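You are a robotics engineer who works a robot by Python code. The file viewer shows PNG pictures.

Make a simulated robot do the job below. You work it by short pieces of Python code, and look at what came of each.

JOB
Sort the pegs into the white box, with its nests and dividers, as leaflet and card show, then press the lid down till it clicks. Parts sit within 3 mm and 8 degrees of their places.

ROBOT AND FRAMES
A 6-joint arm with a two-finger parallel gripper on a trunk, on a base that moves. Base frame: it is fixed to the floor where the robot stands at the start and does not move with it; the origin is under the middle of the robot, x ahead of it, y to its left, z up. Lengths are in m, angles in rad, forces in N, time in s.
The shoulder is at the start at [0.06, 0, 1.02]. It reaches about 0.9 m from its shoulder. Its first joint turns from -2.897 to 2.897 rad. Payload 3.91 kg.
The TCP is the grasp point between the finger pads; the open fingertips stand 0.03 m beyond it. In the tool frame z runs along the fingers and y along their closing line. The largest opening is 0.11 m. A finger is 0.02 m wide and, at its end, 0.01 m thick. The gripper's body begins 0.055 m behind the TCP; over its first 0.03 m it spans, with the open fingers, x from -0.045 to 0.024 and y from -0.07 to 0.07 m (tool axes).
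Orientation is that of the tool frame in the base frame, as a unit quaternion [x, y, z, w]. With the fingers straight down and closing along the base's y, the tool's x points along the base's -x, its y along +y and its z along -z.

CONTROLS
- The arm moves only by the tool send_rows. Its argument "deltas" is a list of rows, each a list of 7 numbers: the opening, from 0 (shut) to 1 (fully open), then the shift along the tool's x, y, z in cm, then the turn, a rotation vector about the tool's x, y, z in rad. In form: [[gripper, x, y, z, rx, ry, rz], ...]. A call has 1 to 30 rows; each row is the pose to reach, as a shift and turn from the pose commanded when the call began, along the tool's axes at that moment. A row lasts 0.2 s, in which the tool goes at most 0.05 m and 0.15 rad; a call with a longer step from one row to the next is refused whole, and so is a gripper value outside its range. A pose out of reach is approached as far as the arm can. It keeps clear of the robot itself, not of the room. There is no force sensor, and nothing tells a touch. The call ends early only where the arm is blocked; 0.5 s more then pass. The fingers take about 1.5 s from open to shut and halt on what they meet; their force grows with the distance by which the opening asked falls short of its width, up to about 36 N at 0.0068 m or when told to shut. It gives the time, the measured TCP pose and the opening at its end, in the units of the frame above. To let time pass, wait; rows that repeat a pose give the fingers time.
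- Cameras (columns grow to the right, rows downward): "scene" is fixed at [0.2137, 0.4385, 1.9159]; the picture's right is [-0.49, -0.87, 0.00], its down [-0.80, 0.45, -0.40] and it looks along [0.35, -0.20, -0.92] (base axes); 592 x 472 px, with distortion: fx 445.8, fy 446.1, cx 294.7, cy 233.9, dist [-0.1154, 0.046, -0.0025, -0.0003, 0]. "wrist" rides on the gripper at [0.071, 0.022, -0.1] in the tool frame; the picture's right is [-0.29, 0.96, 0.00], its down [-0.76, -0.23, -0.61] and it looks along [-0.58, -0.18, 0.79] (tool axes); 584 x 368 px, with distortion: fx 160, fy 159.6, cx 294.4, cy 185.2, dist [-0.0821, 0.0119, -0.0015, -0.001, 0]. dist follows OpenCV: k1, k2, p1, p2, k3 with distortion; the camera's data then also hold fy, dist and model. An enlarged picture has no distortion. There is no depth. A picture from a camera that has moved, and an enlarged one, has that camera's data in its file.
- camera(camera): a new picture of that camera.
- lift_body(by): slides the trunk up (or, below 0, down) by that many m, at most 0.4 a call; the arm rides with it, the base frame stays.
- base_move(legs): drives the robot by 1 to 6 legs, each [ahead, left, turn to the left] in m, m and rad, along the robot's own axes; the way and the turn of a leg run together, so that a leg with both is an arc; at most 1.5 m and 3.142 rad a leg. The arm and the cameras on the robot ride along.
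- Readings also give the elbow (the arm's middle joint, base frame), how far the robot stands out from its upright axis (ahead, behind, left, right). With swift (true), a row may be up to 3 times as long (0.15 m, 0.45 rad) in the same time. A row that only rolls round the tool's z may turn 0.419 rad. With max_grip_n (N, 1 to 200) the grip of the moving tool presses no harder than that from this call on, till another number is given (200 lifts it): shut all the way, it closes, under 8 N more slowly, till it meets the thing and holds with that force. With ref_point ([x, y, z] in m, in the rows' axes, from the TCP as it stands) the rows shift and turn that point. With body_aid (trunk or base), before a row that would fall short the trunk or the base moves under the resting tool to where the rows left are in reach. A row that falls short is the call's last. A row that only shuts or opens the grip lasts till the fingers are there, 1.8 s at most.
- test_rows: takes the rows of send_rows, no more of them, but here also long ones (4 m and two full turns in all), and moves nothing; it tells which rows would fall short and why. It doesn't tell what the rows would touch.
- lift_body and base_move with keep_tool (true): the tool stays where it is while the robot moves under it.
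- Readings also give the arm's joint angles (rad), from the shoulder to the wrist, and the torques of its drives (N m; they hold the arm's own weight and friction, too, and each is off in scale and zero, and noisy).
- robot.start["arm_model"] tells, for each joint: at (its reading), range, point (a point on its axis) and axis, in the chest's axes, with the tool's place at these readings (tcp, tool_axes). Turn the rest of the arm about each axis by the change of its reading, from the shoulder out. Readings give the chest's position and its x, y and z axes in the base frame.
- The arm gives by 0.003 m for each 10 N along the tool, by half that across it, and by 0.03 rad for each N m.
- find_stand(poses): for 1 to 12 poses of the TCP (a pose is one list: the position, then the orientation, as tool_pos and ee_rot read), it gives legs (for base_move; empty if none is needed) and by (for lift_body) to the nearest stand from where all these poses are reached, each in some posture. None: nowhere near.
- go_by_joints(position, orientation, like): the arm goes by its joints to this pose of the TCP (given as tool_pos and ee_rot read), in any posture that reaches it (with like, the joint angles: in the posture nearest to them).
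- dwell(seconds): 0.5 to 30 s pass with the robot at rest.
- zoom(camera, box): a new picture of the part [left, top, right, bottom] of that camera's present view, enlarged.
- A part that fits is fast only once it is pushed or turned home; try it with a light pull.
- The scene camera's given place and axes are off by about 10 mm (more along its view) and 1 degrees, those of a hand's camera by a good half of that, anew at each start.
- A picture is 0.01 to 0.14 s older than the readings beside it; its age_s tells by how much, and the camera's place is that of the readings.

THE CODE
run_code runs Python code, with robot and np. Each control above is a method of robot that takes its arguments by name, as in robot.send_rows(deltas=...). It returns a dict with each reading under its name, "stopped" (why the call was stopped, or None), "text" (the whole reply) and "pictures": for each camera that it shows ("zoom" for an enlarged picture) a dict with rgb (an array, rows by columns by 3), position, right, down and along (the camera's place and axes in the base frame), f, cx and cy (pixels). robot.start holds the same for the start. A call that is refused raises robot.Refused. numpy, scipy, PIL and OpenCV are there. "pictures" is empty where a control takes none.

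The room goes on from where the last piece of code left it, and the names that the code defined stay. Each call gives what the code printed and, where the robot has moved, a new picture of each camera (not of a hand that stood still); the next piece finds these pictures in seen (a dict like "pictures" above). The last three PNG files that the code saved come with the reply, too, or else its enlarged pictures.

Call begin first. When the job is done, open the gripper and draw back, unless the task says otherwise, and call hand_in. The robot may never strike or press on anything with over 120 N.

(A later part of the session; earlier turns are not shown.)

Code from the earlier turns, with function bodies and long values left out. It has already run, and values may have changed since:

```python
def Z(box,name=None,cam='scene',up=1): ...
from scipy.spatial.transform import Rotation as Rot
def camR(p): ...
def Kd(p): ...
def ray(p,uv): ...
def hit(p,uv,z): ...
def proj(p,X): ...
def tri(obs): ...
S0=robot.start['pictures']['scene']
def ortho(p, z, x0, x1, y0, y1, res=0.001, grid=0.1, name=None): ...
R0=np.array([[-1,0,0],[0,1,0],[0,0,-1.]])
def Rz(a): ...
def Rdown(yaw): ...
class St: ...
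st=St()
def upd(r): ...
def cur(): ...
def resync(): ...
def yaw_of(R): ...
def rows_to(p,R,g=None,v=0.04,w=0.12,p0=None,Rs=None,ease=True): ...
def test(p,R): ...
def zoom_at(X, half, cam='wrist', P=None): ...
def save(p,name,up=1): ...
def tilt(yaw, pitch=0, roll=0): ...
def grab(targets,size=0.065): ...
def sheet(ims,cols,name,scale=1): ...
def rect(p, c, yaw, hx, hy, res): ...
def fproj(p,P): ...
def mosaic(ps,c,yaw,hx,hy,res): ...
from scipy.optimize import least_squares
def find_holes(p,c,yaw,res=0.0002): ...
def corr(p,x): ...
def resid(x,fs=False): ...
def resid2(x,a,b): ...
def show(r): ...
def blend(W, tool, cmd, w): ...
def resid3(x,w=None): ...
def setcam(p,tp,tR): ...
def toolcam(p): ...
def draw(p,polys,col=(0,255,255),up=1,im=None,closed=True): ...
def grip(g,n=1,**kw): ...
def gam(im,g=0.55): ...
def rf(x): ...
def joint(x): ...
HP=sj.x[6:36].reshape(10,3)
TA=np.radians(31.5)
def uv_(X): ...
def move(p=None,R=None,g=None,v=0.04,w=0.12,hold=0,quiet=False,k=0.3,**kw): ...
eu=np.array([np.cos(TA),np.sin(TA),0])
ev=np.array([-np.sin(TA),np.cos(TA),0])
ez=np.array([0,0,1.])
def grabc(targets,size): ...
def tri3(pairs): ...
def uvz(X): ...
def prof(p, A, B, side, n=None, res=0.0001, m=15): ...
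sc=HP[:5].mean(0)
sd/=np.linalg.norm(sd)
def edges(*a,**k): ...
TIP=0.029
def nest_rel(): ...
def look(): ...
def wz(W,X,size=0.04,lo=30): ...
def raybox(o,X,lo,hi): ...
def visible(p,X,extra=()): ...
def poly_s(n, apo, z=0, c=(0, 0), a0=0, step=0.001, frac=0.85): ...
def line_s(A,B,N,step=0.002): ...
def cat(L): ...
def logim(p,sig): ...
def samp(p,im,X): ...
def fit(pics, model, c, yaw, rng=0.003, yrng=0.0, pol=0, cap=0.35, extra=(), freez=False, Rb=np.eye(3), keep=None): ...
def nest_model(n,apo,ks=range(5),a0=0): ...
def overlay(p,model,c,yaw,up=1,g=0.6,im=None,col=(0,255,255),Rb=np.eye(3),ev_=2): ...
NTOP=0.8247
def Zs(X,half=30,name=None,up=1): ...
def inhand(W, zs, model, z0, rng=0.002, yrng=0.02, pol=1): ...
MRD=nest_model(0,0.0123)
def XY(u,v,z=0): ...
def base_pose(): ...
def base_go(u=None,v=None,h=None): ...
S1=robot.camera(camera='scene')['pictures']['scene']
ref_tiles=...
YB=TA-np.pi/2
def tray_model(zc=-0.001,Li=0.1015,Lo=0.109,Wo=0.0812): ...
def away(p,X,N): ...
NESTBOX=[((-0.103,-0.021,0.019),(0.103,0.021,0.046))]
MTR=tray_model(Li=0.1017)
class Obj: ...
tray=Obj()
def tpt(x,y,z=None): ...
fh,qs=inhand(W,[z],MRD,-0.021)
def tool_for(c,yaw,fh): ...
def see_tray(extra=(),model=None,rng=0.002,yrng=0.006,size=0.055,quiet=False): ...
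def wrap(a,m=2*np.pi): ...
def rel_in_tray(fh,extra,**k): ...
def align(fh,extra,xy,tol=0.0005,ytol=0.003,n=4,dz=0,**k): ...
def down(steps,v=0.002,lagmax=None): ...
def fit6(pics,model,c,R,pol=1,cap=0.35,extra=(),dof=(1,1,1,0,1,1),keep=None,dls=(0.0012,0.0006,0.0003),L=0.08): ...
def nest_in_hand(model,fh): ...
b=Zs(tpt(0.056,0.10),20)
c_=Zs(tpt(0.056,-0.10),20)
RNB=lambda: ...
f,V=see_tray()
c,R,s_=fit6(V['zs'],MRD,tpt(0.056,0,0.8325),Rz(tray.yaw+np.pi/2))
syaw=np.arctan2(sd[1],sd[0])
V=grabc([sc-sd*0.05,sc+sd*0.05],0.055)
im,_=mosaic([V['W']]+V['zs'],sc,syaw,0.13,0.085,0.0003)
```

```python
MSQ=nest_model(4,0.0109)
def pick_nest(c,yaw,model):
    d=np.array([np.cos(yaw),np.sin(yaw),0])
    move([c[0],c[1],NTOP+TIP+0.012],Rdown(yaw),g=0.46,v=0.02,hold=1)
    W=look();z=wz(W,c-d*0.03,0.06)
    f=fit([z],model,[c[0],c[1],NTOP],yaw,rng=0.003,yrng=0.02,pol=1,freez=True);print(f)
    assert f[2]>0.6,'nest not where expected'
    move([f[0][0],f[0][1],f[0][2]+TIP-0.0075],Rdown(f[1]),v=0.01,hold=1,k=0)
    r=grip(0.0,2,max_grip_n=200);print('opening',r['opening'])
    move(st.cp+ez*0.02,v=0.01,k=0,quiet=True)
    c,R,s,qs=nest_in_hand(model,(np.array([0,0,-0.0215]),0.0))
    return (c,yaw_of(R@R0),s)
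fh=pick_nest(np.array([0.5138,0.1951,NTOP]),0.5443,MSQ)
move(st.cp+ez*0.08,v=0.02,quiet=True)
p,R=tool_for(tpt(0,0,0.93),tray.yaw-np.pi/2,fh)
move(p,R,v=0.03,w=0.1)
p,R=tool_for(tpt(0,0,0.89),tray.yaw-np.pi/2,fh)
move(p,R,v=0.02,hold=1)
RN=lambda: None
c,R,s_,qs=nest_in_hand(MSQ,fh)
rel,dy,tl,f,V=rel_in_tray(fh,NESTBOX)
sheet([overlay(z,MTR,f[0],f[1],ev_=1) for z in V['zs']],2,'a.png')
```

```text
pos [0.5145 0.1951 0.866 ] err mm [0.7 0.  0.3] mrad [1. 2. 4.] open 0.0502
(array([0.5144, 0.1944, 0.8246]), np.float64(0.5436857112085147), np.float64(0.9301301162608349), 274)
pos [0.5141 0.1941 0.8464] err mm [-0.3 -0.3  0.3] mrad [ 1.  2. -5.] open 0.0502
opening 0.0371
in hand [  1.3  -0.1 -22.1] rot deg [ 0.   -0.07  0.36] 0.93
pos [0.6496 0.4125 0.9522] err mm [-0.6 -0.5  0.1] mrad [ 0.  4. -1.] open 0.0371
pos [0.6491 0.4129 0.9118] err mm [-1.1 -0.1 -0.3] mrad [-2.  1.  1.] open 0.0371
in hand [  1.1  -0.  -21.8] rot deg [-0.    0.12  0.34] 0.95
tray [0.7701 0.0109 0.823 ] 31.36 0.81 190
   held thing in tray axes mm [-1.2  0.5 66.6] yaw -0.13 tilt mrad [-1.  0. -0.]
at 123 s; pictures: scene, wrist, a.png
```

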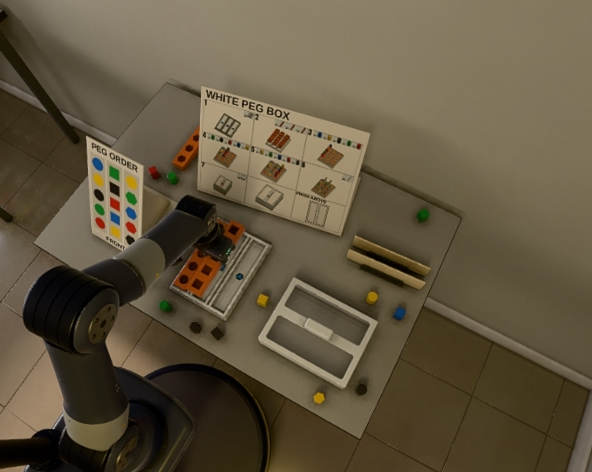

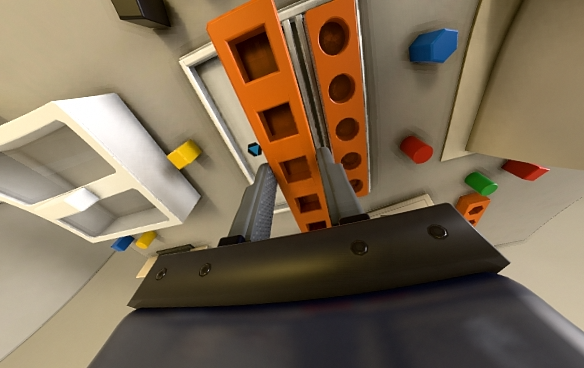

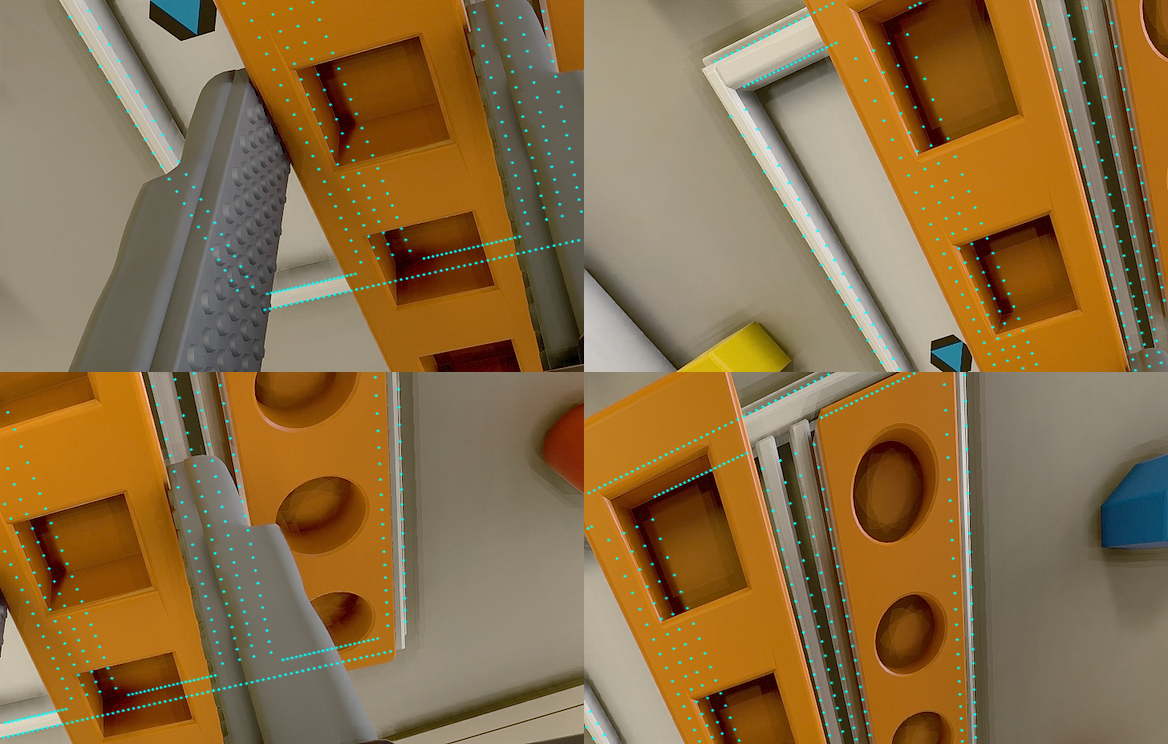

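```python
def xf(model,c,yaw): return np.array(c)+model[0]@Rz(yaw).T,model[1]@Rz(yaw).T
def inv(model): return model[0],-model[1]
def away(p,X,N):
    d=X-p['position'];return ((d*N).sum(1)/np.linalg.norm(d,axis=1)>-0.03)|(X[:,2]>0.828)
MTR0=MTR
def cut(model,f): m=~f(model[0]);return model[0][m],model[1][m]
MTR=cat([cut(MTR0,lambda P:(P[:,0]>0.033)&(np.abs(P[:,1])<0.105)),inv(xf(MRD,[0.0558,-0.0008,0.0107],np.pi/2-0.0035))])
c,R,s_,qs=nest_in_hand(MSQ,fh);fh=(c,yaw_of(R@R0),s_)
p,R=tool_for(tpt(0,-0.0008,0.849),tray.yaw-np.pi/2,fh)
move(p,R,v=0.015,hold=1)
rel,dy,f,V=align(fh,NESTBOX,(0.0,-0.0008))
ok=down([0.003,0.006,0.009,0.012,0.014],lagmax=0.0028)
c,R,s_,qs=nest_in_hand(MSQ,fh)
rel_in_tray(fh,NESTBOX)
b=Zs(tpt(0.0,0.10),20);c_=Zs(tpt(0.0,-0.10),20)
sheet([b['rgb'],c_['rgb']],2,'a.png')
```

```text
in hand [  1.1  -0.  -21.8] rot deg [-0.    0.17  0.34] 0.95
pos [0.6503 0.4118 0.8706] err mm [-0.4 -0.4 -0.2] mrad [-2.  1.  0.] open 0.0371
tray [0.7694 0.0107 0.8225] 31.35 0.91 443
   held thing in tray axes mm [ 0.  -0.6 25.5] yaw -0.14 tilt mrad [-3. -0. -0.]
  cmd 3.0 went 3.1 side [ 0.8 -0.9] z 0.8675 tq -17.01 -4.95 -0.03 op 0.0371
  cmd 6.0 went 6.1 side [0.9 0.1] z 0.8645 tq -16.69 -5.01 -0.16 op 0.0371
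  cmd 9.0 went 9.6 side [1.1 1. ] z 0.8610 tq -17.61 -4.99 -0.34 op 0.0371
  cmd 12.0 went 10.8 side [ 1.1 -0.3] z 0.8598 tq -17.43 -4.17 -0.17 op 0.0371
  cmd 14.0 went 13.9 side [0.8 0.6] z 0.8567 tq -17.38 -4.37 -0.17 op 0.0371
in hand [  1.1  -0.  -21.7] rot deg [-0.    0.18  0.3 ] 0.88
tray [0.7699 0.0113 0.8226] 31.3 0.89 412
   held thing in tray axes mm [ 0.  -0.  12.9] yaw -0.11 tilt mrad [-3.  1. -0.]
at 127 s; pictures: scene, wrist, a.png
```

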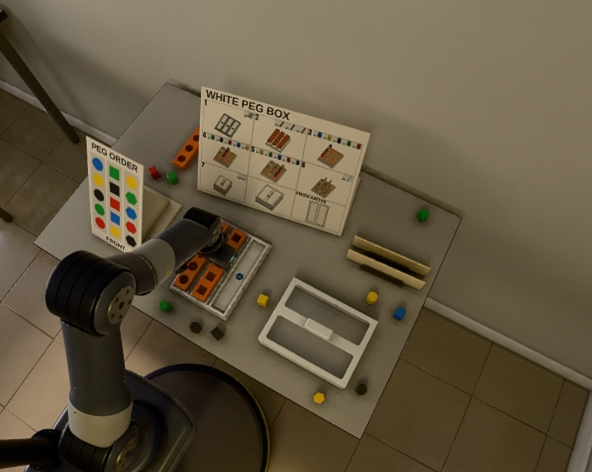

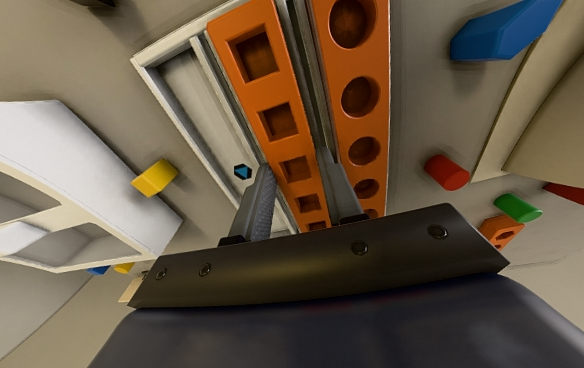

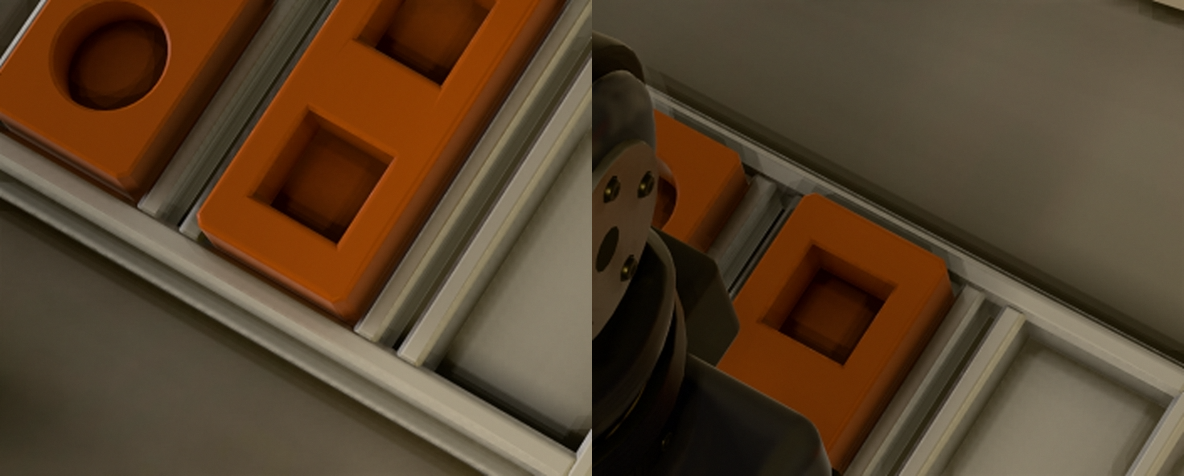

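```python
down([0.003,0.0055])
rel_in_tray(fh,NESTBOX)
move(st.cp+ez*0.0025,k=0,v=0.002,hold=1,quiet=True)
grip(0.40,2)
move(st.cp+ez*0.03,v=0.01,k=0,quiet=True)
move(tpt(-0.01,0.0,0.93),Rdown(tray.yaw-np.pi/2),g=0.8,hold=1)
def check_nests(Vv,f,items):
    for nm,model,x in items:
        c,R,s_=fit6(Vv['zs'],model,f[0]+Rz(f[1])@[x,0,0.0107],Rz(f[1]+np.pi/2))
        print(nm,((c-f[0])@Rz(f[1])*1000).round(1),np.degrees(Rot.from_matrix(Rz(f[1]+np.pi/2).T@R).as_rotvec()).round(2),round(s_,2))
f,V=see_tray();check_nests(V,f,[('round',MRD,0.056),('square',MSQ,0)])
move(XY(0.78,0.06,1.10),Rdown(YB+0.7),hold=1)
Wa=look()
move(XY(0.80,0.10,1.22),tilt(YB+0.5,0.0),hold=1)
Wb=look()
sheet([Wa['rgb'],Wb['rgb']],1,'a.png',2)
```

```text
cmd 3.0 went 1.5 side [-0.3 -0.1] z 0.8552 tq -15.7 -3.94 -0.34 op 0.0371
  cmd 5.5 went 1.5 side [-0.3 -0.1] z 0.8552 tq -13.29 -2.78 -0.21 op 0.0371
tray [0.7702 0.0111 0.8225] 31.17 0.91 434
   held thing in tray axes mm [ 0.1 -0.7 10.8] yaw 0.02 tilt mrad [-3.  2. -0.]
pos [0.6433 0.4072 0.929 ] err mm [ 1.   0.5 -1. ] mrad [-4.  0.  3.] open 0.088
tray [0.771  0.0106 0.8222] 31.27 0.88 724
round [55.9 -0.7 10.7] [ 0.    0.14 -0.23] 0.93
square [-0.1 -0.4 10.9] [-0.    0.05 -0.05] 0.93
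pos [0.6324 0.4579 1.1013] err mm [-1.3 -0.8  1.3] mrad [ 3. -5. -0.] open 0.088
pos [0.6297 0.5043 1.2173] err mm [-0.2  1.  -2.7] mrad [-1. -2.  1.] open 0.088
at 135 s; pictures: scene, wrist, a.png
```

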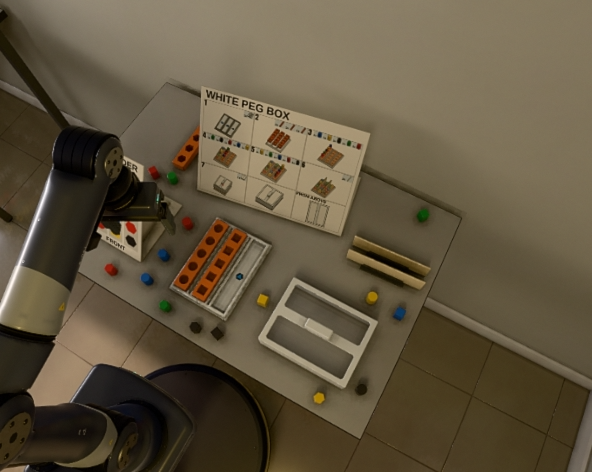

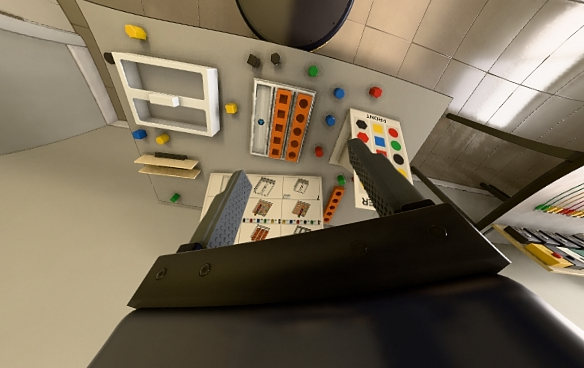

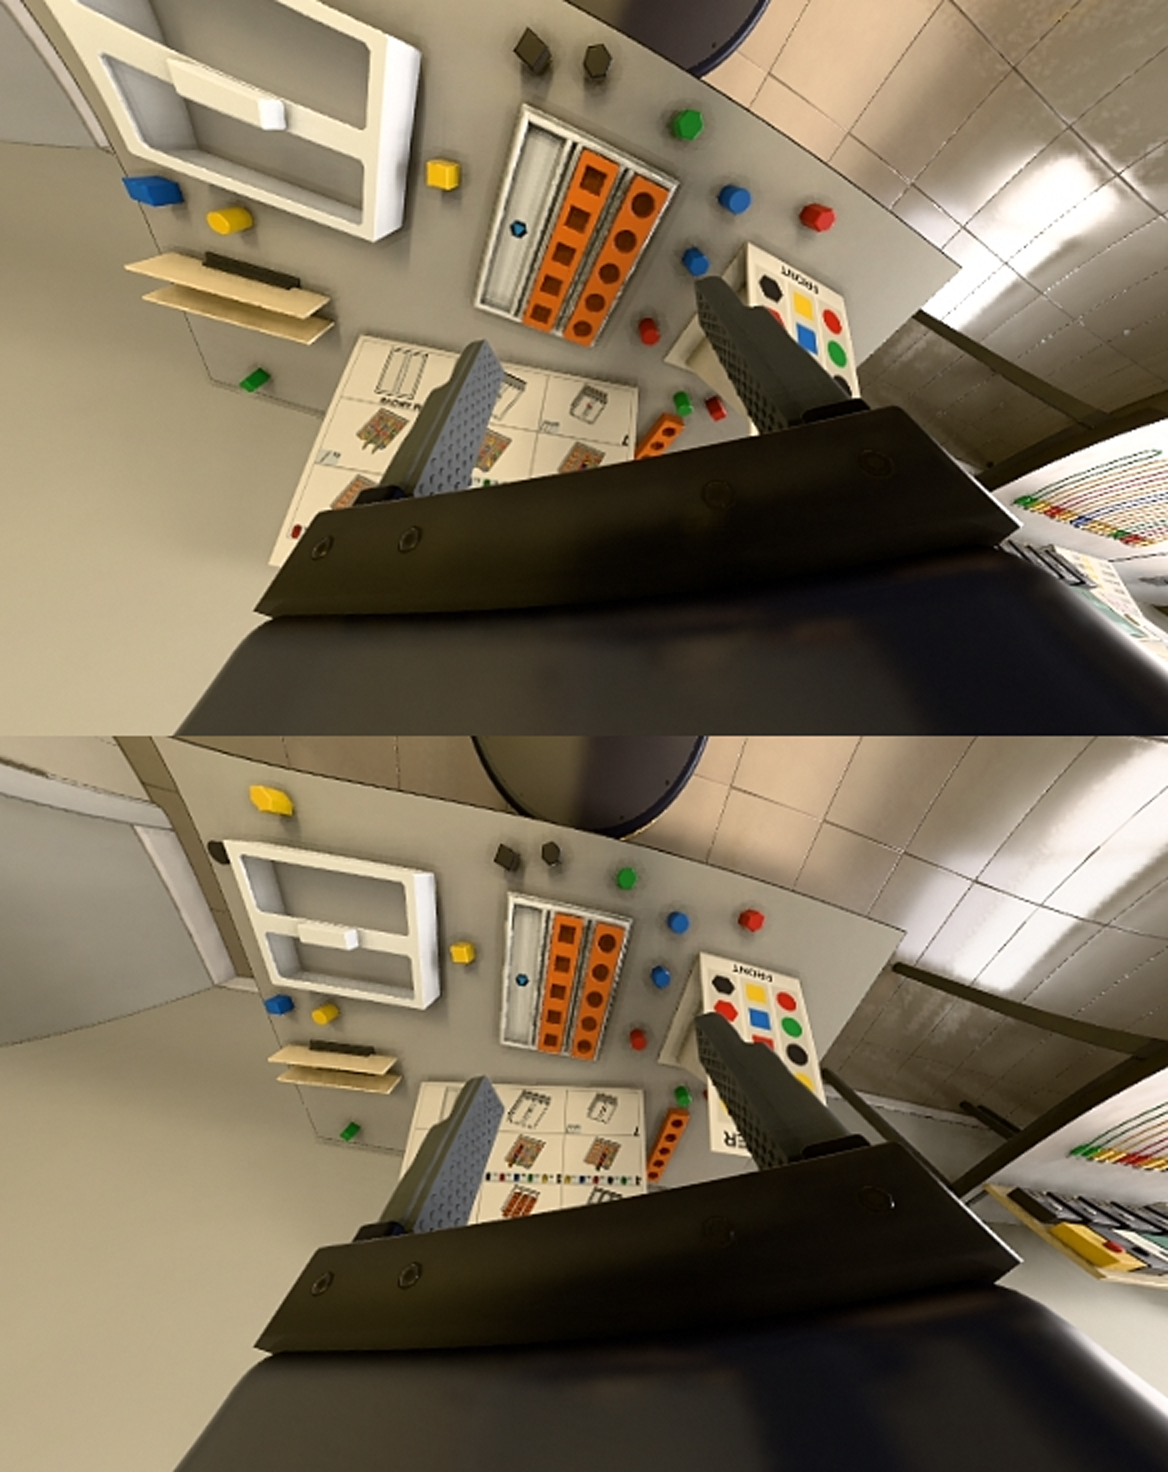

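```python
def inview(ps,X,m=10):
    out=[]
    for p in ps:
        u,v,ok=fproj(p,X)
        if ok[0] and m<u[0]<p['rgb'].shape[1]-m and m<v[0]<p['rgb'].shape[0]-m: out.append(p)
    return out
sobs=[]
f=fit(ref_tiles,MSQ,[0.5141,0.1949,0.8245],0.5443,rng=0.02,yrng=0.02,pol=1);print(f)
for k in (-2,2): sobs.append((np.array([0.5141,0.1949,0.8245])+Rz(0.5443)@[k*.04,0,0],f[0]+Rz(f[1])@[k*.04,0,0]))
off=f[0]-[0.5141,0.1949,0.8245]
f=fit(ref_tiles,MTR0,tray.c+off,tray.yaw,rng=0.006,yrng=0.015,pol=-1,keep=away);print(f,f[0]-tray.c)
for a in (-1,1):
    for b in (-1,1): sobs.append((tpt(a*.075,b*.1),f[0]+Rz(f[1])@[a*.075,b*.1,0]))
f=fit([S0],MRD,HP[7]+off,0.4856,rng=0.008,yrng=0.02,pol=1);print(f,f[0]-HP[7])
for k in (-2,2): sobs.append((HP[7+k],f[0]+Rz(f[1])@[k*.04,0,0]))
def rs(x):
    q=corr(S1,x);out=[]
    for X,Xa in sobs: out.append((proj(q,X)-proj(S1,Xa))/0.25)
    return np.r_[np.concatenate(out),x[:2]/0.008,x[2]/0.02,x[3:]/0.015]
ss=least_squares(rs,np.zeros(6),x_scale=0.001);print(ss.x,np.abs(ss.fun[:-6]).max())
def scal(p): return corr(p,ss.x)
cS=scal(S1);cT=[scal(p) for p in ref_tiles]
def wb(x,y): return (Wb,((x+.5)/2-.5,(y-736+.5)/2-.5))
def wa(x,y): return (Wa,((x+.5)/2-.5,(y+.5)/2-.5))
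def s2(x,y): return (cS,((x+.5)/2-.5,(y+.5)/2-.5))
for nm,o in [('card top right',[s2(289,331),wb(713,1152)]),('card bottom right',[s2(282,522),wb(700,953),wa(749,243)]),('card bottom left',[s2(183,466),wb(797,980),wa(843,296)]),('card base back',[s2(364,410),wb(659,1061),wa(664,361)]),('leaf BL',[s2(394,380),wb(643,1089),wa(637,386)]),('leaf BR',[s2(684,472),wb(420,1081),wa(358,335)]),('leaf TR',[s2(741,266),wa(269,564)]),('table FL',[s2(68,486),wb(906,931),wa(963,267)])]:
    X,e=tri(o);print(nm,uvz(X),e.max().round(4))
print('leaf TL',uvz(hit(cS,s2(403,172)[1],1.04)),'card TL',uvz(hit(cS,s2(172,272)[1],1.07)))
for x,y in [(679,1118),(657,1174)]: print('hex nest holes',uvz(hit(Wb,wb(x,y)[1],NTOP)))
im,_=mosaic([cS]+cT,XY(0.76,-0.1,0.835),TA,0.53,0.34,0.0008);save(im,'a.png')
```

```text
(array([0.508 , 0.1958, 0.8245]), np.float64(0.54884427019468), np.float64(0.638860174950133), 564)
(array([0.6479, 0.4142, 0.8227]), np.float64(0.5385065821904068), np.float64(0.42325822846228334), 476) [-0.0029  0.0023  0.    ]
(array([ 0.4839, -0.0455,  0.8246]), np.float64(0.4854404833813462), np.float64(0.26353046367694805), 385) [-0.0044 -0.0056  0.    ]
[ 0.0184  0.0008  0.0152  0.0029 -0.0172  0.0015] 3.708912269417283
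card top right [ 0.9655 -0.0457  1.0679] 0.0003
card bottom right [0.9635 0.1048 0.8151] 0.003
card bottom left [1.1487 0.1028 0.7915] 0.0066
card base back [ 0.9623 -0.0828  0.8126] 0.0034
leaf BL [ 0.9505 -0.1425  0.8139] 0.0049
leaf BR [ 0.5355 -0.2156  0.8064] 0.0026
leaf TR [ 0.5612 -0.367   1.0648] 0.0011
table FL [1.2878 0.2123 0.7839] 0.004
leaf TL [ 1.002  -0.3146  1.04  ] card TL [ 1.1405 -0.0431  1.07  ]
hex nest holes [ 1.0387 -0.1879  0.8247]
hex nest holes [ 1.051  -0.3561  0.8247]
at 135 s; pictures: a.png
```

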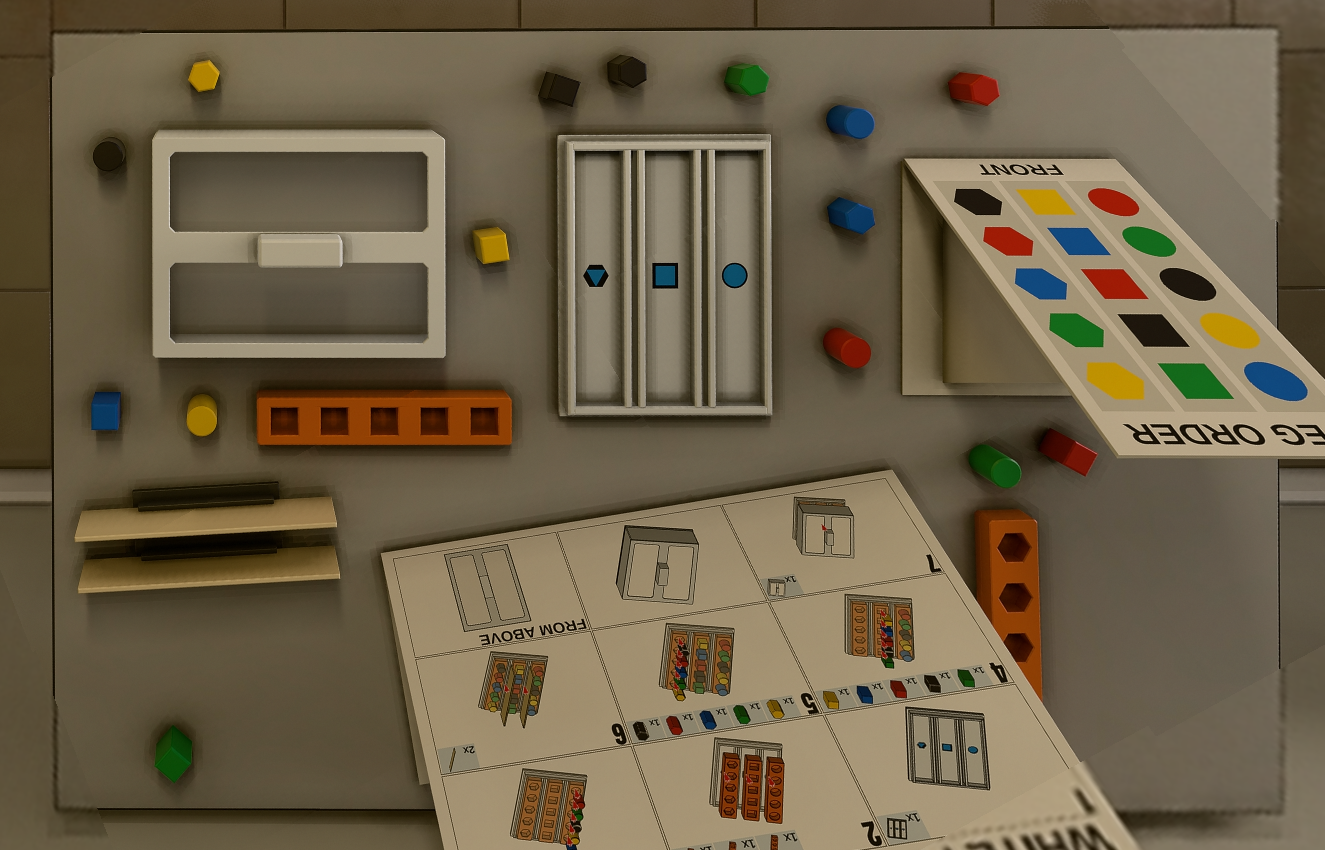

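```python
def travel_pose(z=1.20,ahead=0.38,dyaw=0):
    b=base_pose();move(np.array([b[0],b[1],z])+Rz(b[2])@[ahead,0,0],Rdown(b[2]+dyaw),v=0.035,quiet=True)
travel_pose()
base_go(0.72,0.60)
base_go(1.62,0.60)
Wc=look()
save(Wc,'a.png',2)
a=ortho(Wc,0.0,0.6,2.4,0.0,1.8,res=0.003,grid=0.25);save(gam(a,.7),'b.png')
```

```text
base uv [0.7193 0.5995] heading -58.4 stopped None t 137.8
base uv [1.6028 0.6091] heading -57.4 stopped None t 142.6
at 143 s; pictures: scene, wrist, a.png, b.png
```

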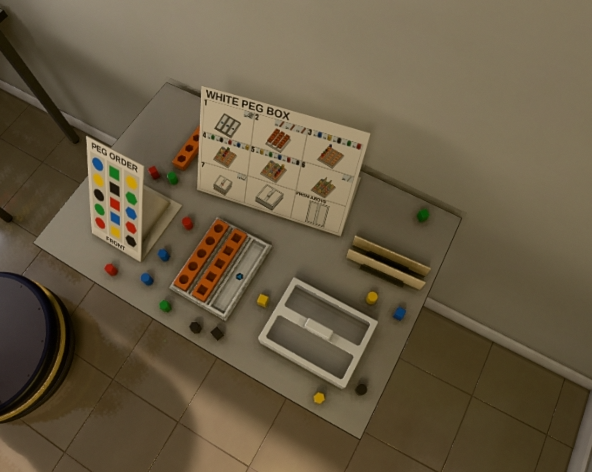

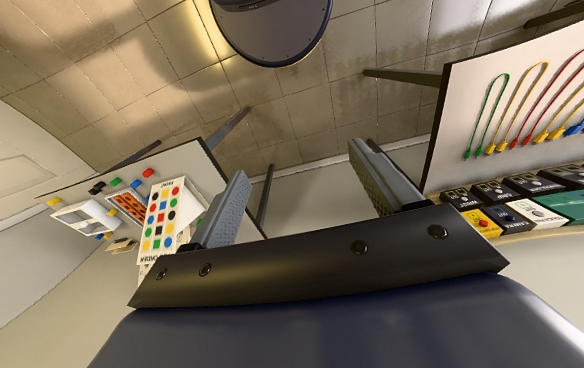

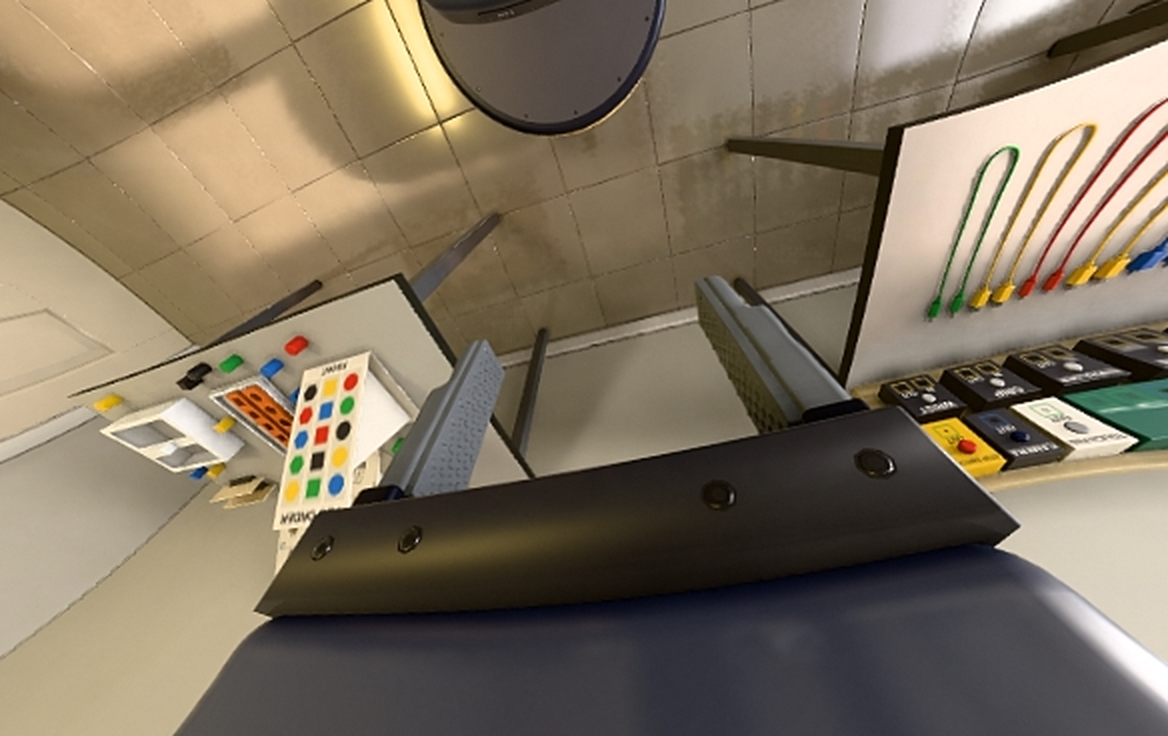

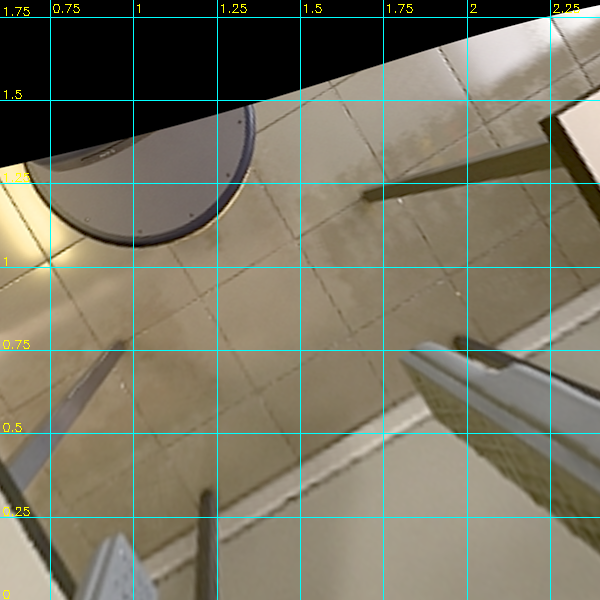

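```python
for nm,px,z in [('other table corner',(903,127),0.803),('other table edge',(846,385),0.803),('my corner',(399,274),0.803),('skirting',(640,322),0),('skirting2',(800,283),0),('other leg',(728,145),0),('my leg',(498,216),0),('my leg2',(543,329),0)]:
    print(nm,uvz(hit(Wc,np.array(px)/2,z)))
YC=TA-np.pi
base_go(1.63,0.60,YC)
base_go(1.63,0.20,YC)
base_go(1.60,-0.06,YC)
Wc=look();save(Wc,'a.png',2)
```

```text
other table corner [2.0309 0.2051 0.803 ]
other table edge [ 2.0325 -0.255   0.803 ]
my corner [1.286 0.211 0.803]
skirting [ 1.6502 -0.4528  0.    ]
skirting2 [ 2.3655 -0.4555  0.    ]
other leg [2.08   0.1432 0.    ]
my leg [1.2273 0.1485 0.    ]
my leg2 [ 1.2117 -0.3617  0.    ]
base uv [1.6322 0.5996] heading -148.9 stopped None t 147.1
base uv [1.6298 0.2034] heading -148.8 stopped None t 149.9
base uv [ 1.5989 -0.0644] heading -148.5 stopped None t 152.0
at 152 s; pictures: scene, wrist, a.png
```

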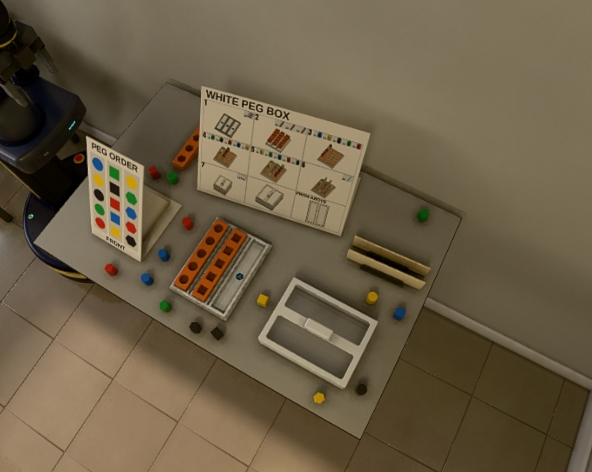

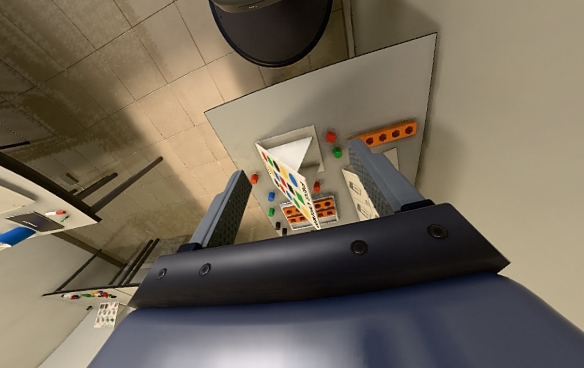

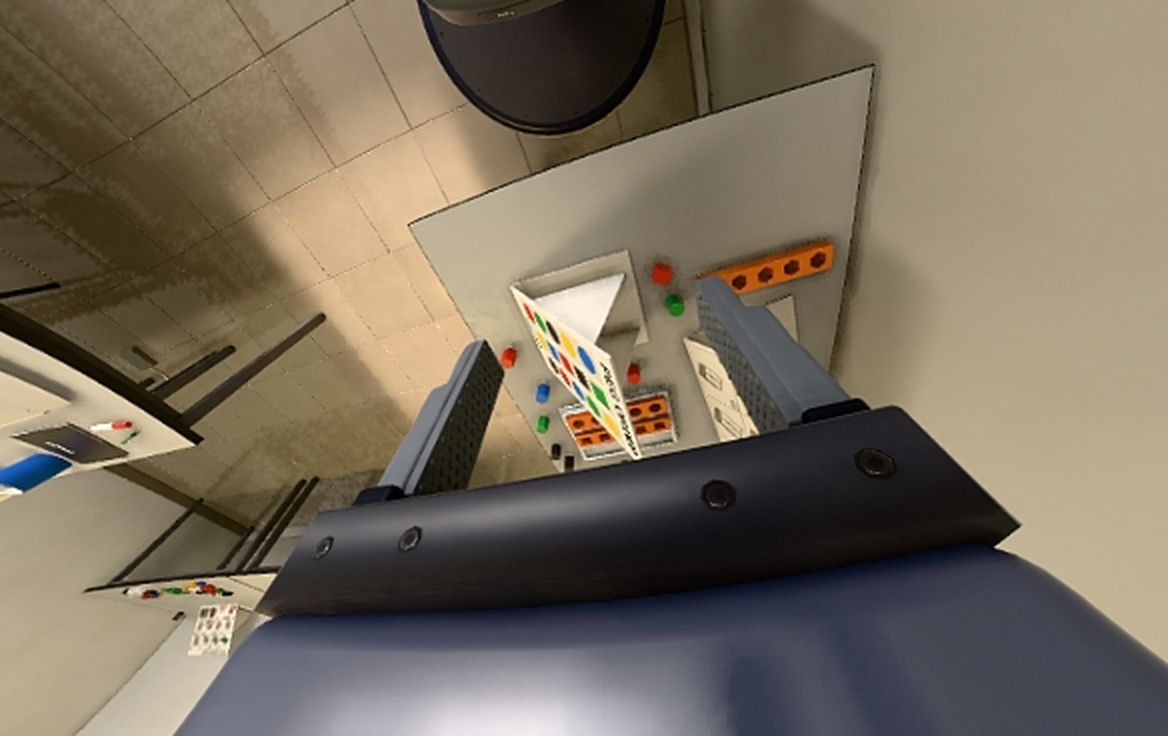

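```python
base_go(1.57,-0.11,YC)
move(XY(1.17,-0.24,1.16),tilt(YC,-0.15),g=1.0,hold=1)
Wa=look();za=[wz(Wa,XY(0.98,-0.29,1.065),0.08),wz(Wa,XY(1.04,-0.22,0.82),0.15)]
move(XY(1.17,-0.22,1.04),tilt(YC,-0.5),hold=1)
Wb=look()
sheet([Wa['rgb'],Wb['rgb']],1,'a.png',2)
Zs(XY(1.12,-0.22,1.12),70,'b.png',1.5)
```

```text
base uv [ 1.5739 -0.1101] heading -148.6 stopped None t 153.2
pos [1.1233 0.4064 1.1609] err mm [ 0.3 -0.3  0.9] mrad [-0. -2.  3.] open 0.1099
pos [1.1132 0.4247 1.0412] err mm [0.7 1.  1.2] mrad [-2.  1.  1.] open 0.1099
at 156 s; pictures: scene, wrist, a.png, b.png
```

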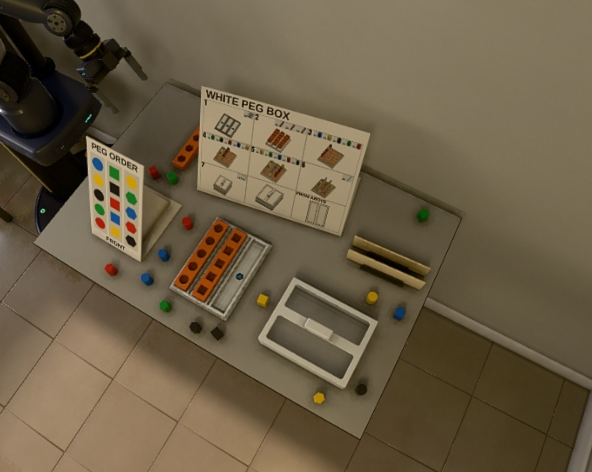

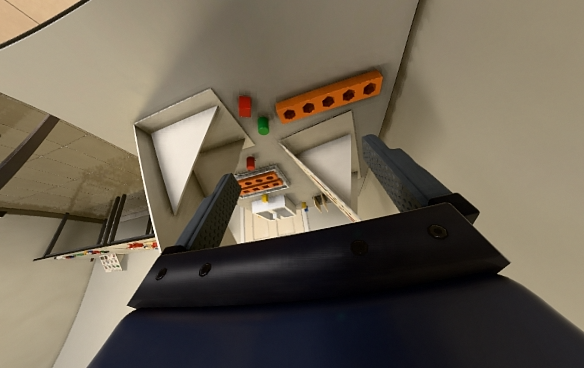

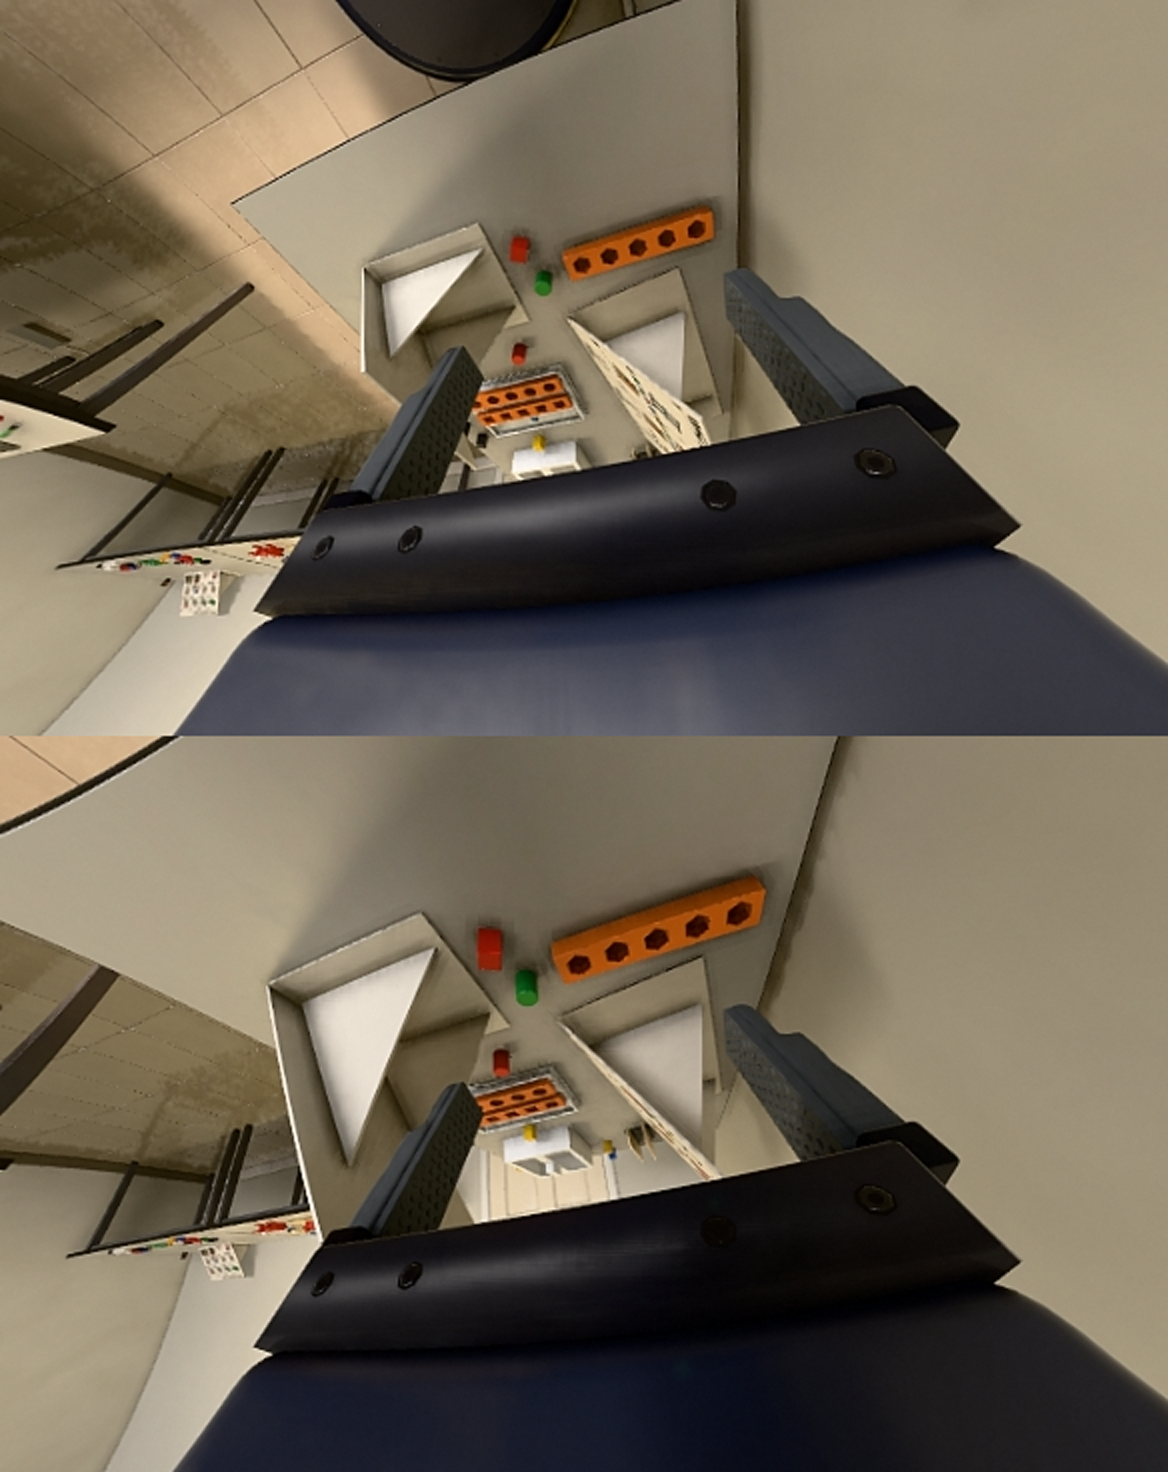

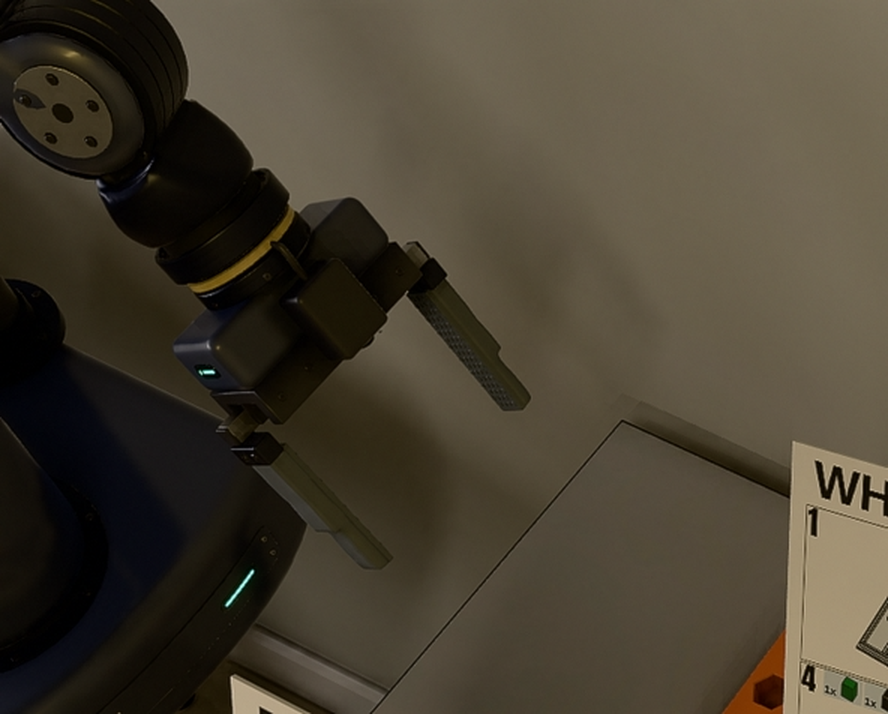

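```python
for nm,o in [('leaf TL',[s2(403,172),wa(701,417)]),('card TL',[s2(172,272),wa(362,371),wb(321,1243)]),('leaf BL',[wa(568,316),wb(559,1015),s2(394,380)]),('leaf base back',[wa(679,269),wb(704,957)]),('card base back L',[wa(477,223),wb(422,912)]),('card strut back',[wa(483,248),wb(439,947)])]:
    X,e=tri(o);print(nm,uvz(X),e.max().round(4))
hs=np.array([tri([wa(*a),wb(*b)])[0] for a,b in [((582,265),(579,964)),((638,247),(656,938)),((697,228),(739,912))]]);print([uvz(h) for h in hs])
hc=hs[1].copy();hc[2]=NTOP;hd=hs[0]-hs[2];hyaw=np.arctan2(hd[1],hd[0]);print(np.degrees(hyaw-TA))
zs=[wz(Wb,hs[0]*.75+hs[2]*.25,0.06),wz(Wb,hs[0]*.25+hs[2]*.75,0.06)]
for apo in (0.0108,0.0112,0.0116,0.012): print(apo,fit(zs,nest_model(6,apo),hc,hyaw,rng=0.003,yrng=0.03,pol=1,freez=True))
im,_=mosaic([Wb]+zs,hc,hyaw,0.13,0.06,0.0003);save(im,'a.png')
```

```text
leaf TL [ 0.983  -0.2969  1.0671] 0.0
card TL [ 1.1367 -0.0473  1.067 ] 0.0063
leaf BL [ 0.957  -0.1515  0.8044] 0.0061
leaf base back [ 0.9803 -0.3407  0.8016] 0.0005
card base back L [ 1.1328 -0.0882  0.7985] 0.0007
card strut back [ 1.1009 -0.0816  0.8049] 0.0014
[array([ 1.0406, -0.205 ,  0.8208]), array([ 1.0417, -0.2855,  0.8194]), array([ 1.0452, -0.3661,  0.8214])]
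91.65903759580148
0.0108 (array([1.0394, 0.3021, 0.8253]), np.float64(2.1389713447396344), np.float64(0.5686664003314394), 528)
0.0112 (array([1.0384, 0.3018, 0.825 ]), np.float64(2.1407335571289643), np.float64(0.9433234243681936), 528)
0.0116 (array([1.0379, 0.3014, 0.8241]), np.float64(2.140965203475871), np.float64(0.8939092424180772), 576)
0.012 (array([1.0377, 0.3017, 0.825 ]), np.float64(2.1411040893290805), np.float64(0.6154337988959419), 576)
at 156 s; pictures: a.png
```

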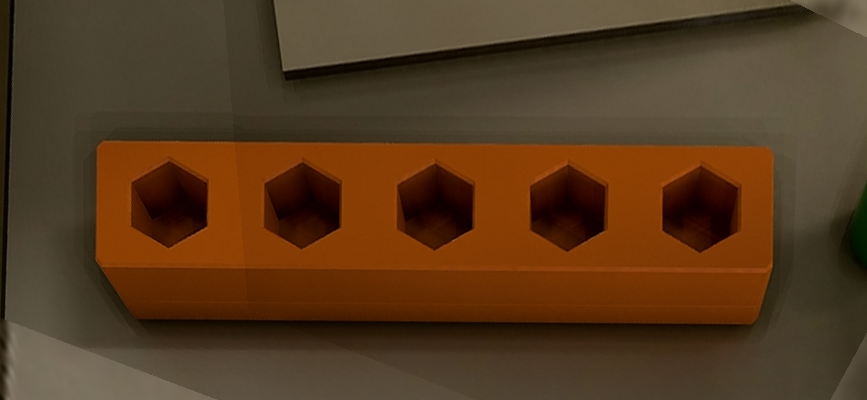

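```python
MHX=nest_model(6,0.01135)
f=fit(zs,MHX,hc,hyaw,rng=0.003,yrng=0.03,pol=1,freez=True);hc=f[0].copy();hc[2]=NTOP;hyaw=f[1]-np.pi;print(uvz(hc),np.degrees(hyaw))
LTL=XY(0.983,-0.297,1.067)
def corner_shot(X=LTL): 
    return zoom_at(X,30,'scene',cS)['rgb']
shots=[corner_shot()]
move(XY(1.17,-0.25,1.00),Rdown(YC+0.5),g=0.46)
move(XY(1.15,-0.285,0.93),Rdown(hyaw))
print(test([hc[0],hc[1],0.846],Rdown(hyaw))['text'])
move(XY(1.12,-0.285,0.867),Rdown(hyaw),v=0.02)
move(hc+eu*0.03+ez*(0.867-NTOP),v=0.015);shots.append(corner_shot())
move(hc+eu*0.012+ez*(0.867-NTOP),v=0.005);shots.append(corner_shot())
sheet(shots,3,'a.png',0.8)
Zs(XY(1.04,-0.285,1.0),55,'b.png',1.5)
```

```text
[ 1.0428 -0.2853  0.8247] -57.33681341630943
pos [1.1286 0.3982 0.9994] err mm [ 0.4  0.  -0.6] mrad [ 3. -1.  0.] open 0.05
pos [1.129  0.3566 0.9313] err mm [-0.4 -1.3  1.3] mrad [4. 7. 2.] open 0.05
every row is in reach
pos [1.1019 0.3411 0.8647] err mm [-2.  -1.1 -2.3] mrad [ 1. -3. -1.] open 0.05
pos [1.0639 0.3175 0.8673] err mm [0.1 0.3 0.3] mrad [ 1. -2. -1.] open 0.05
pos [1.048  0.3059 0.8648] err mm [-0.5 -1.9 -2.2] mrad [ 0. -1. -0.] open 0.05
at 164 s; pictures: scene, wrist, a.png, b.png
```

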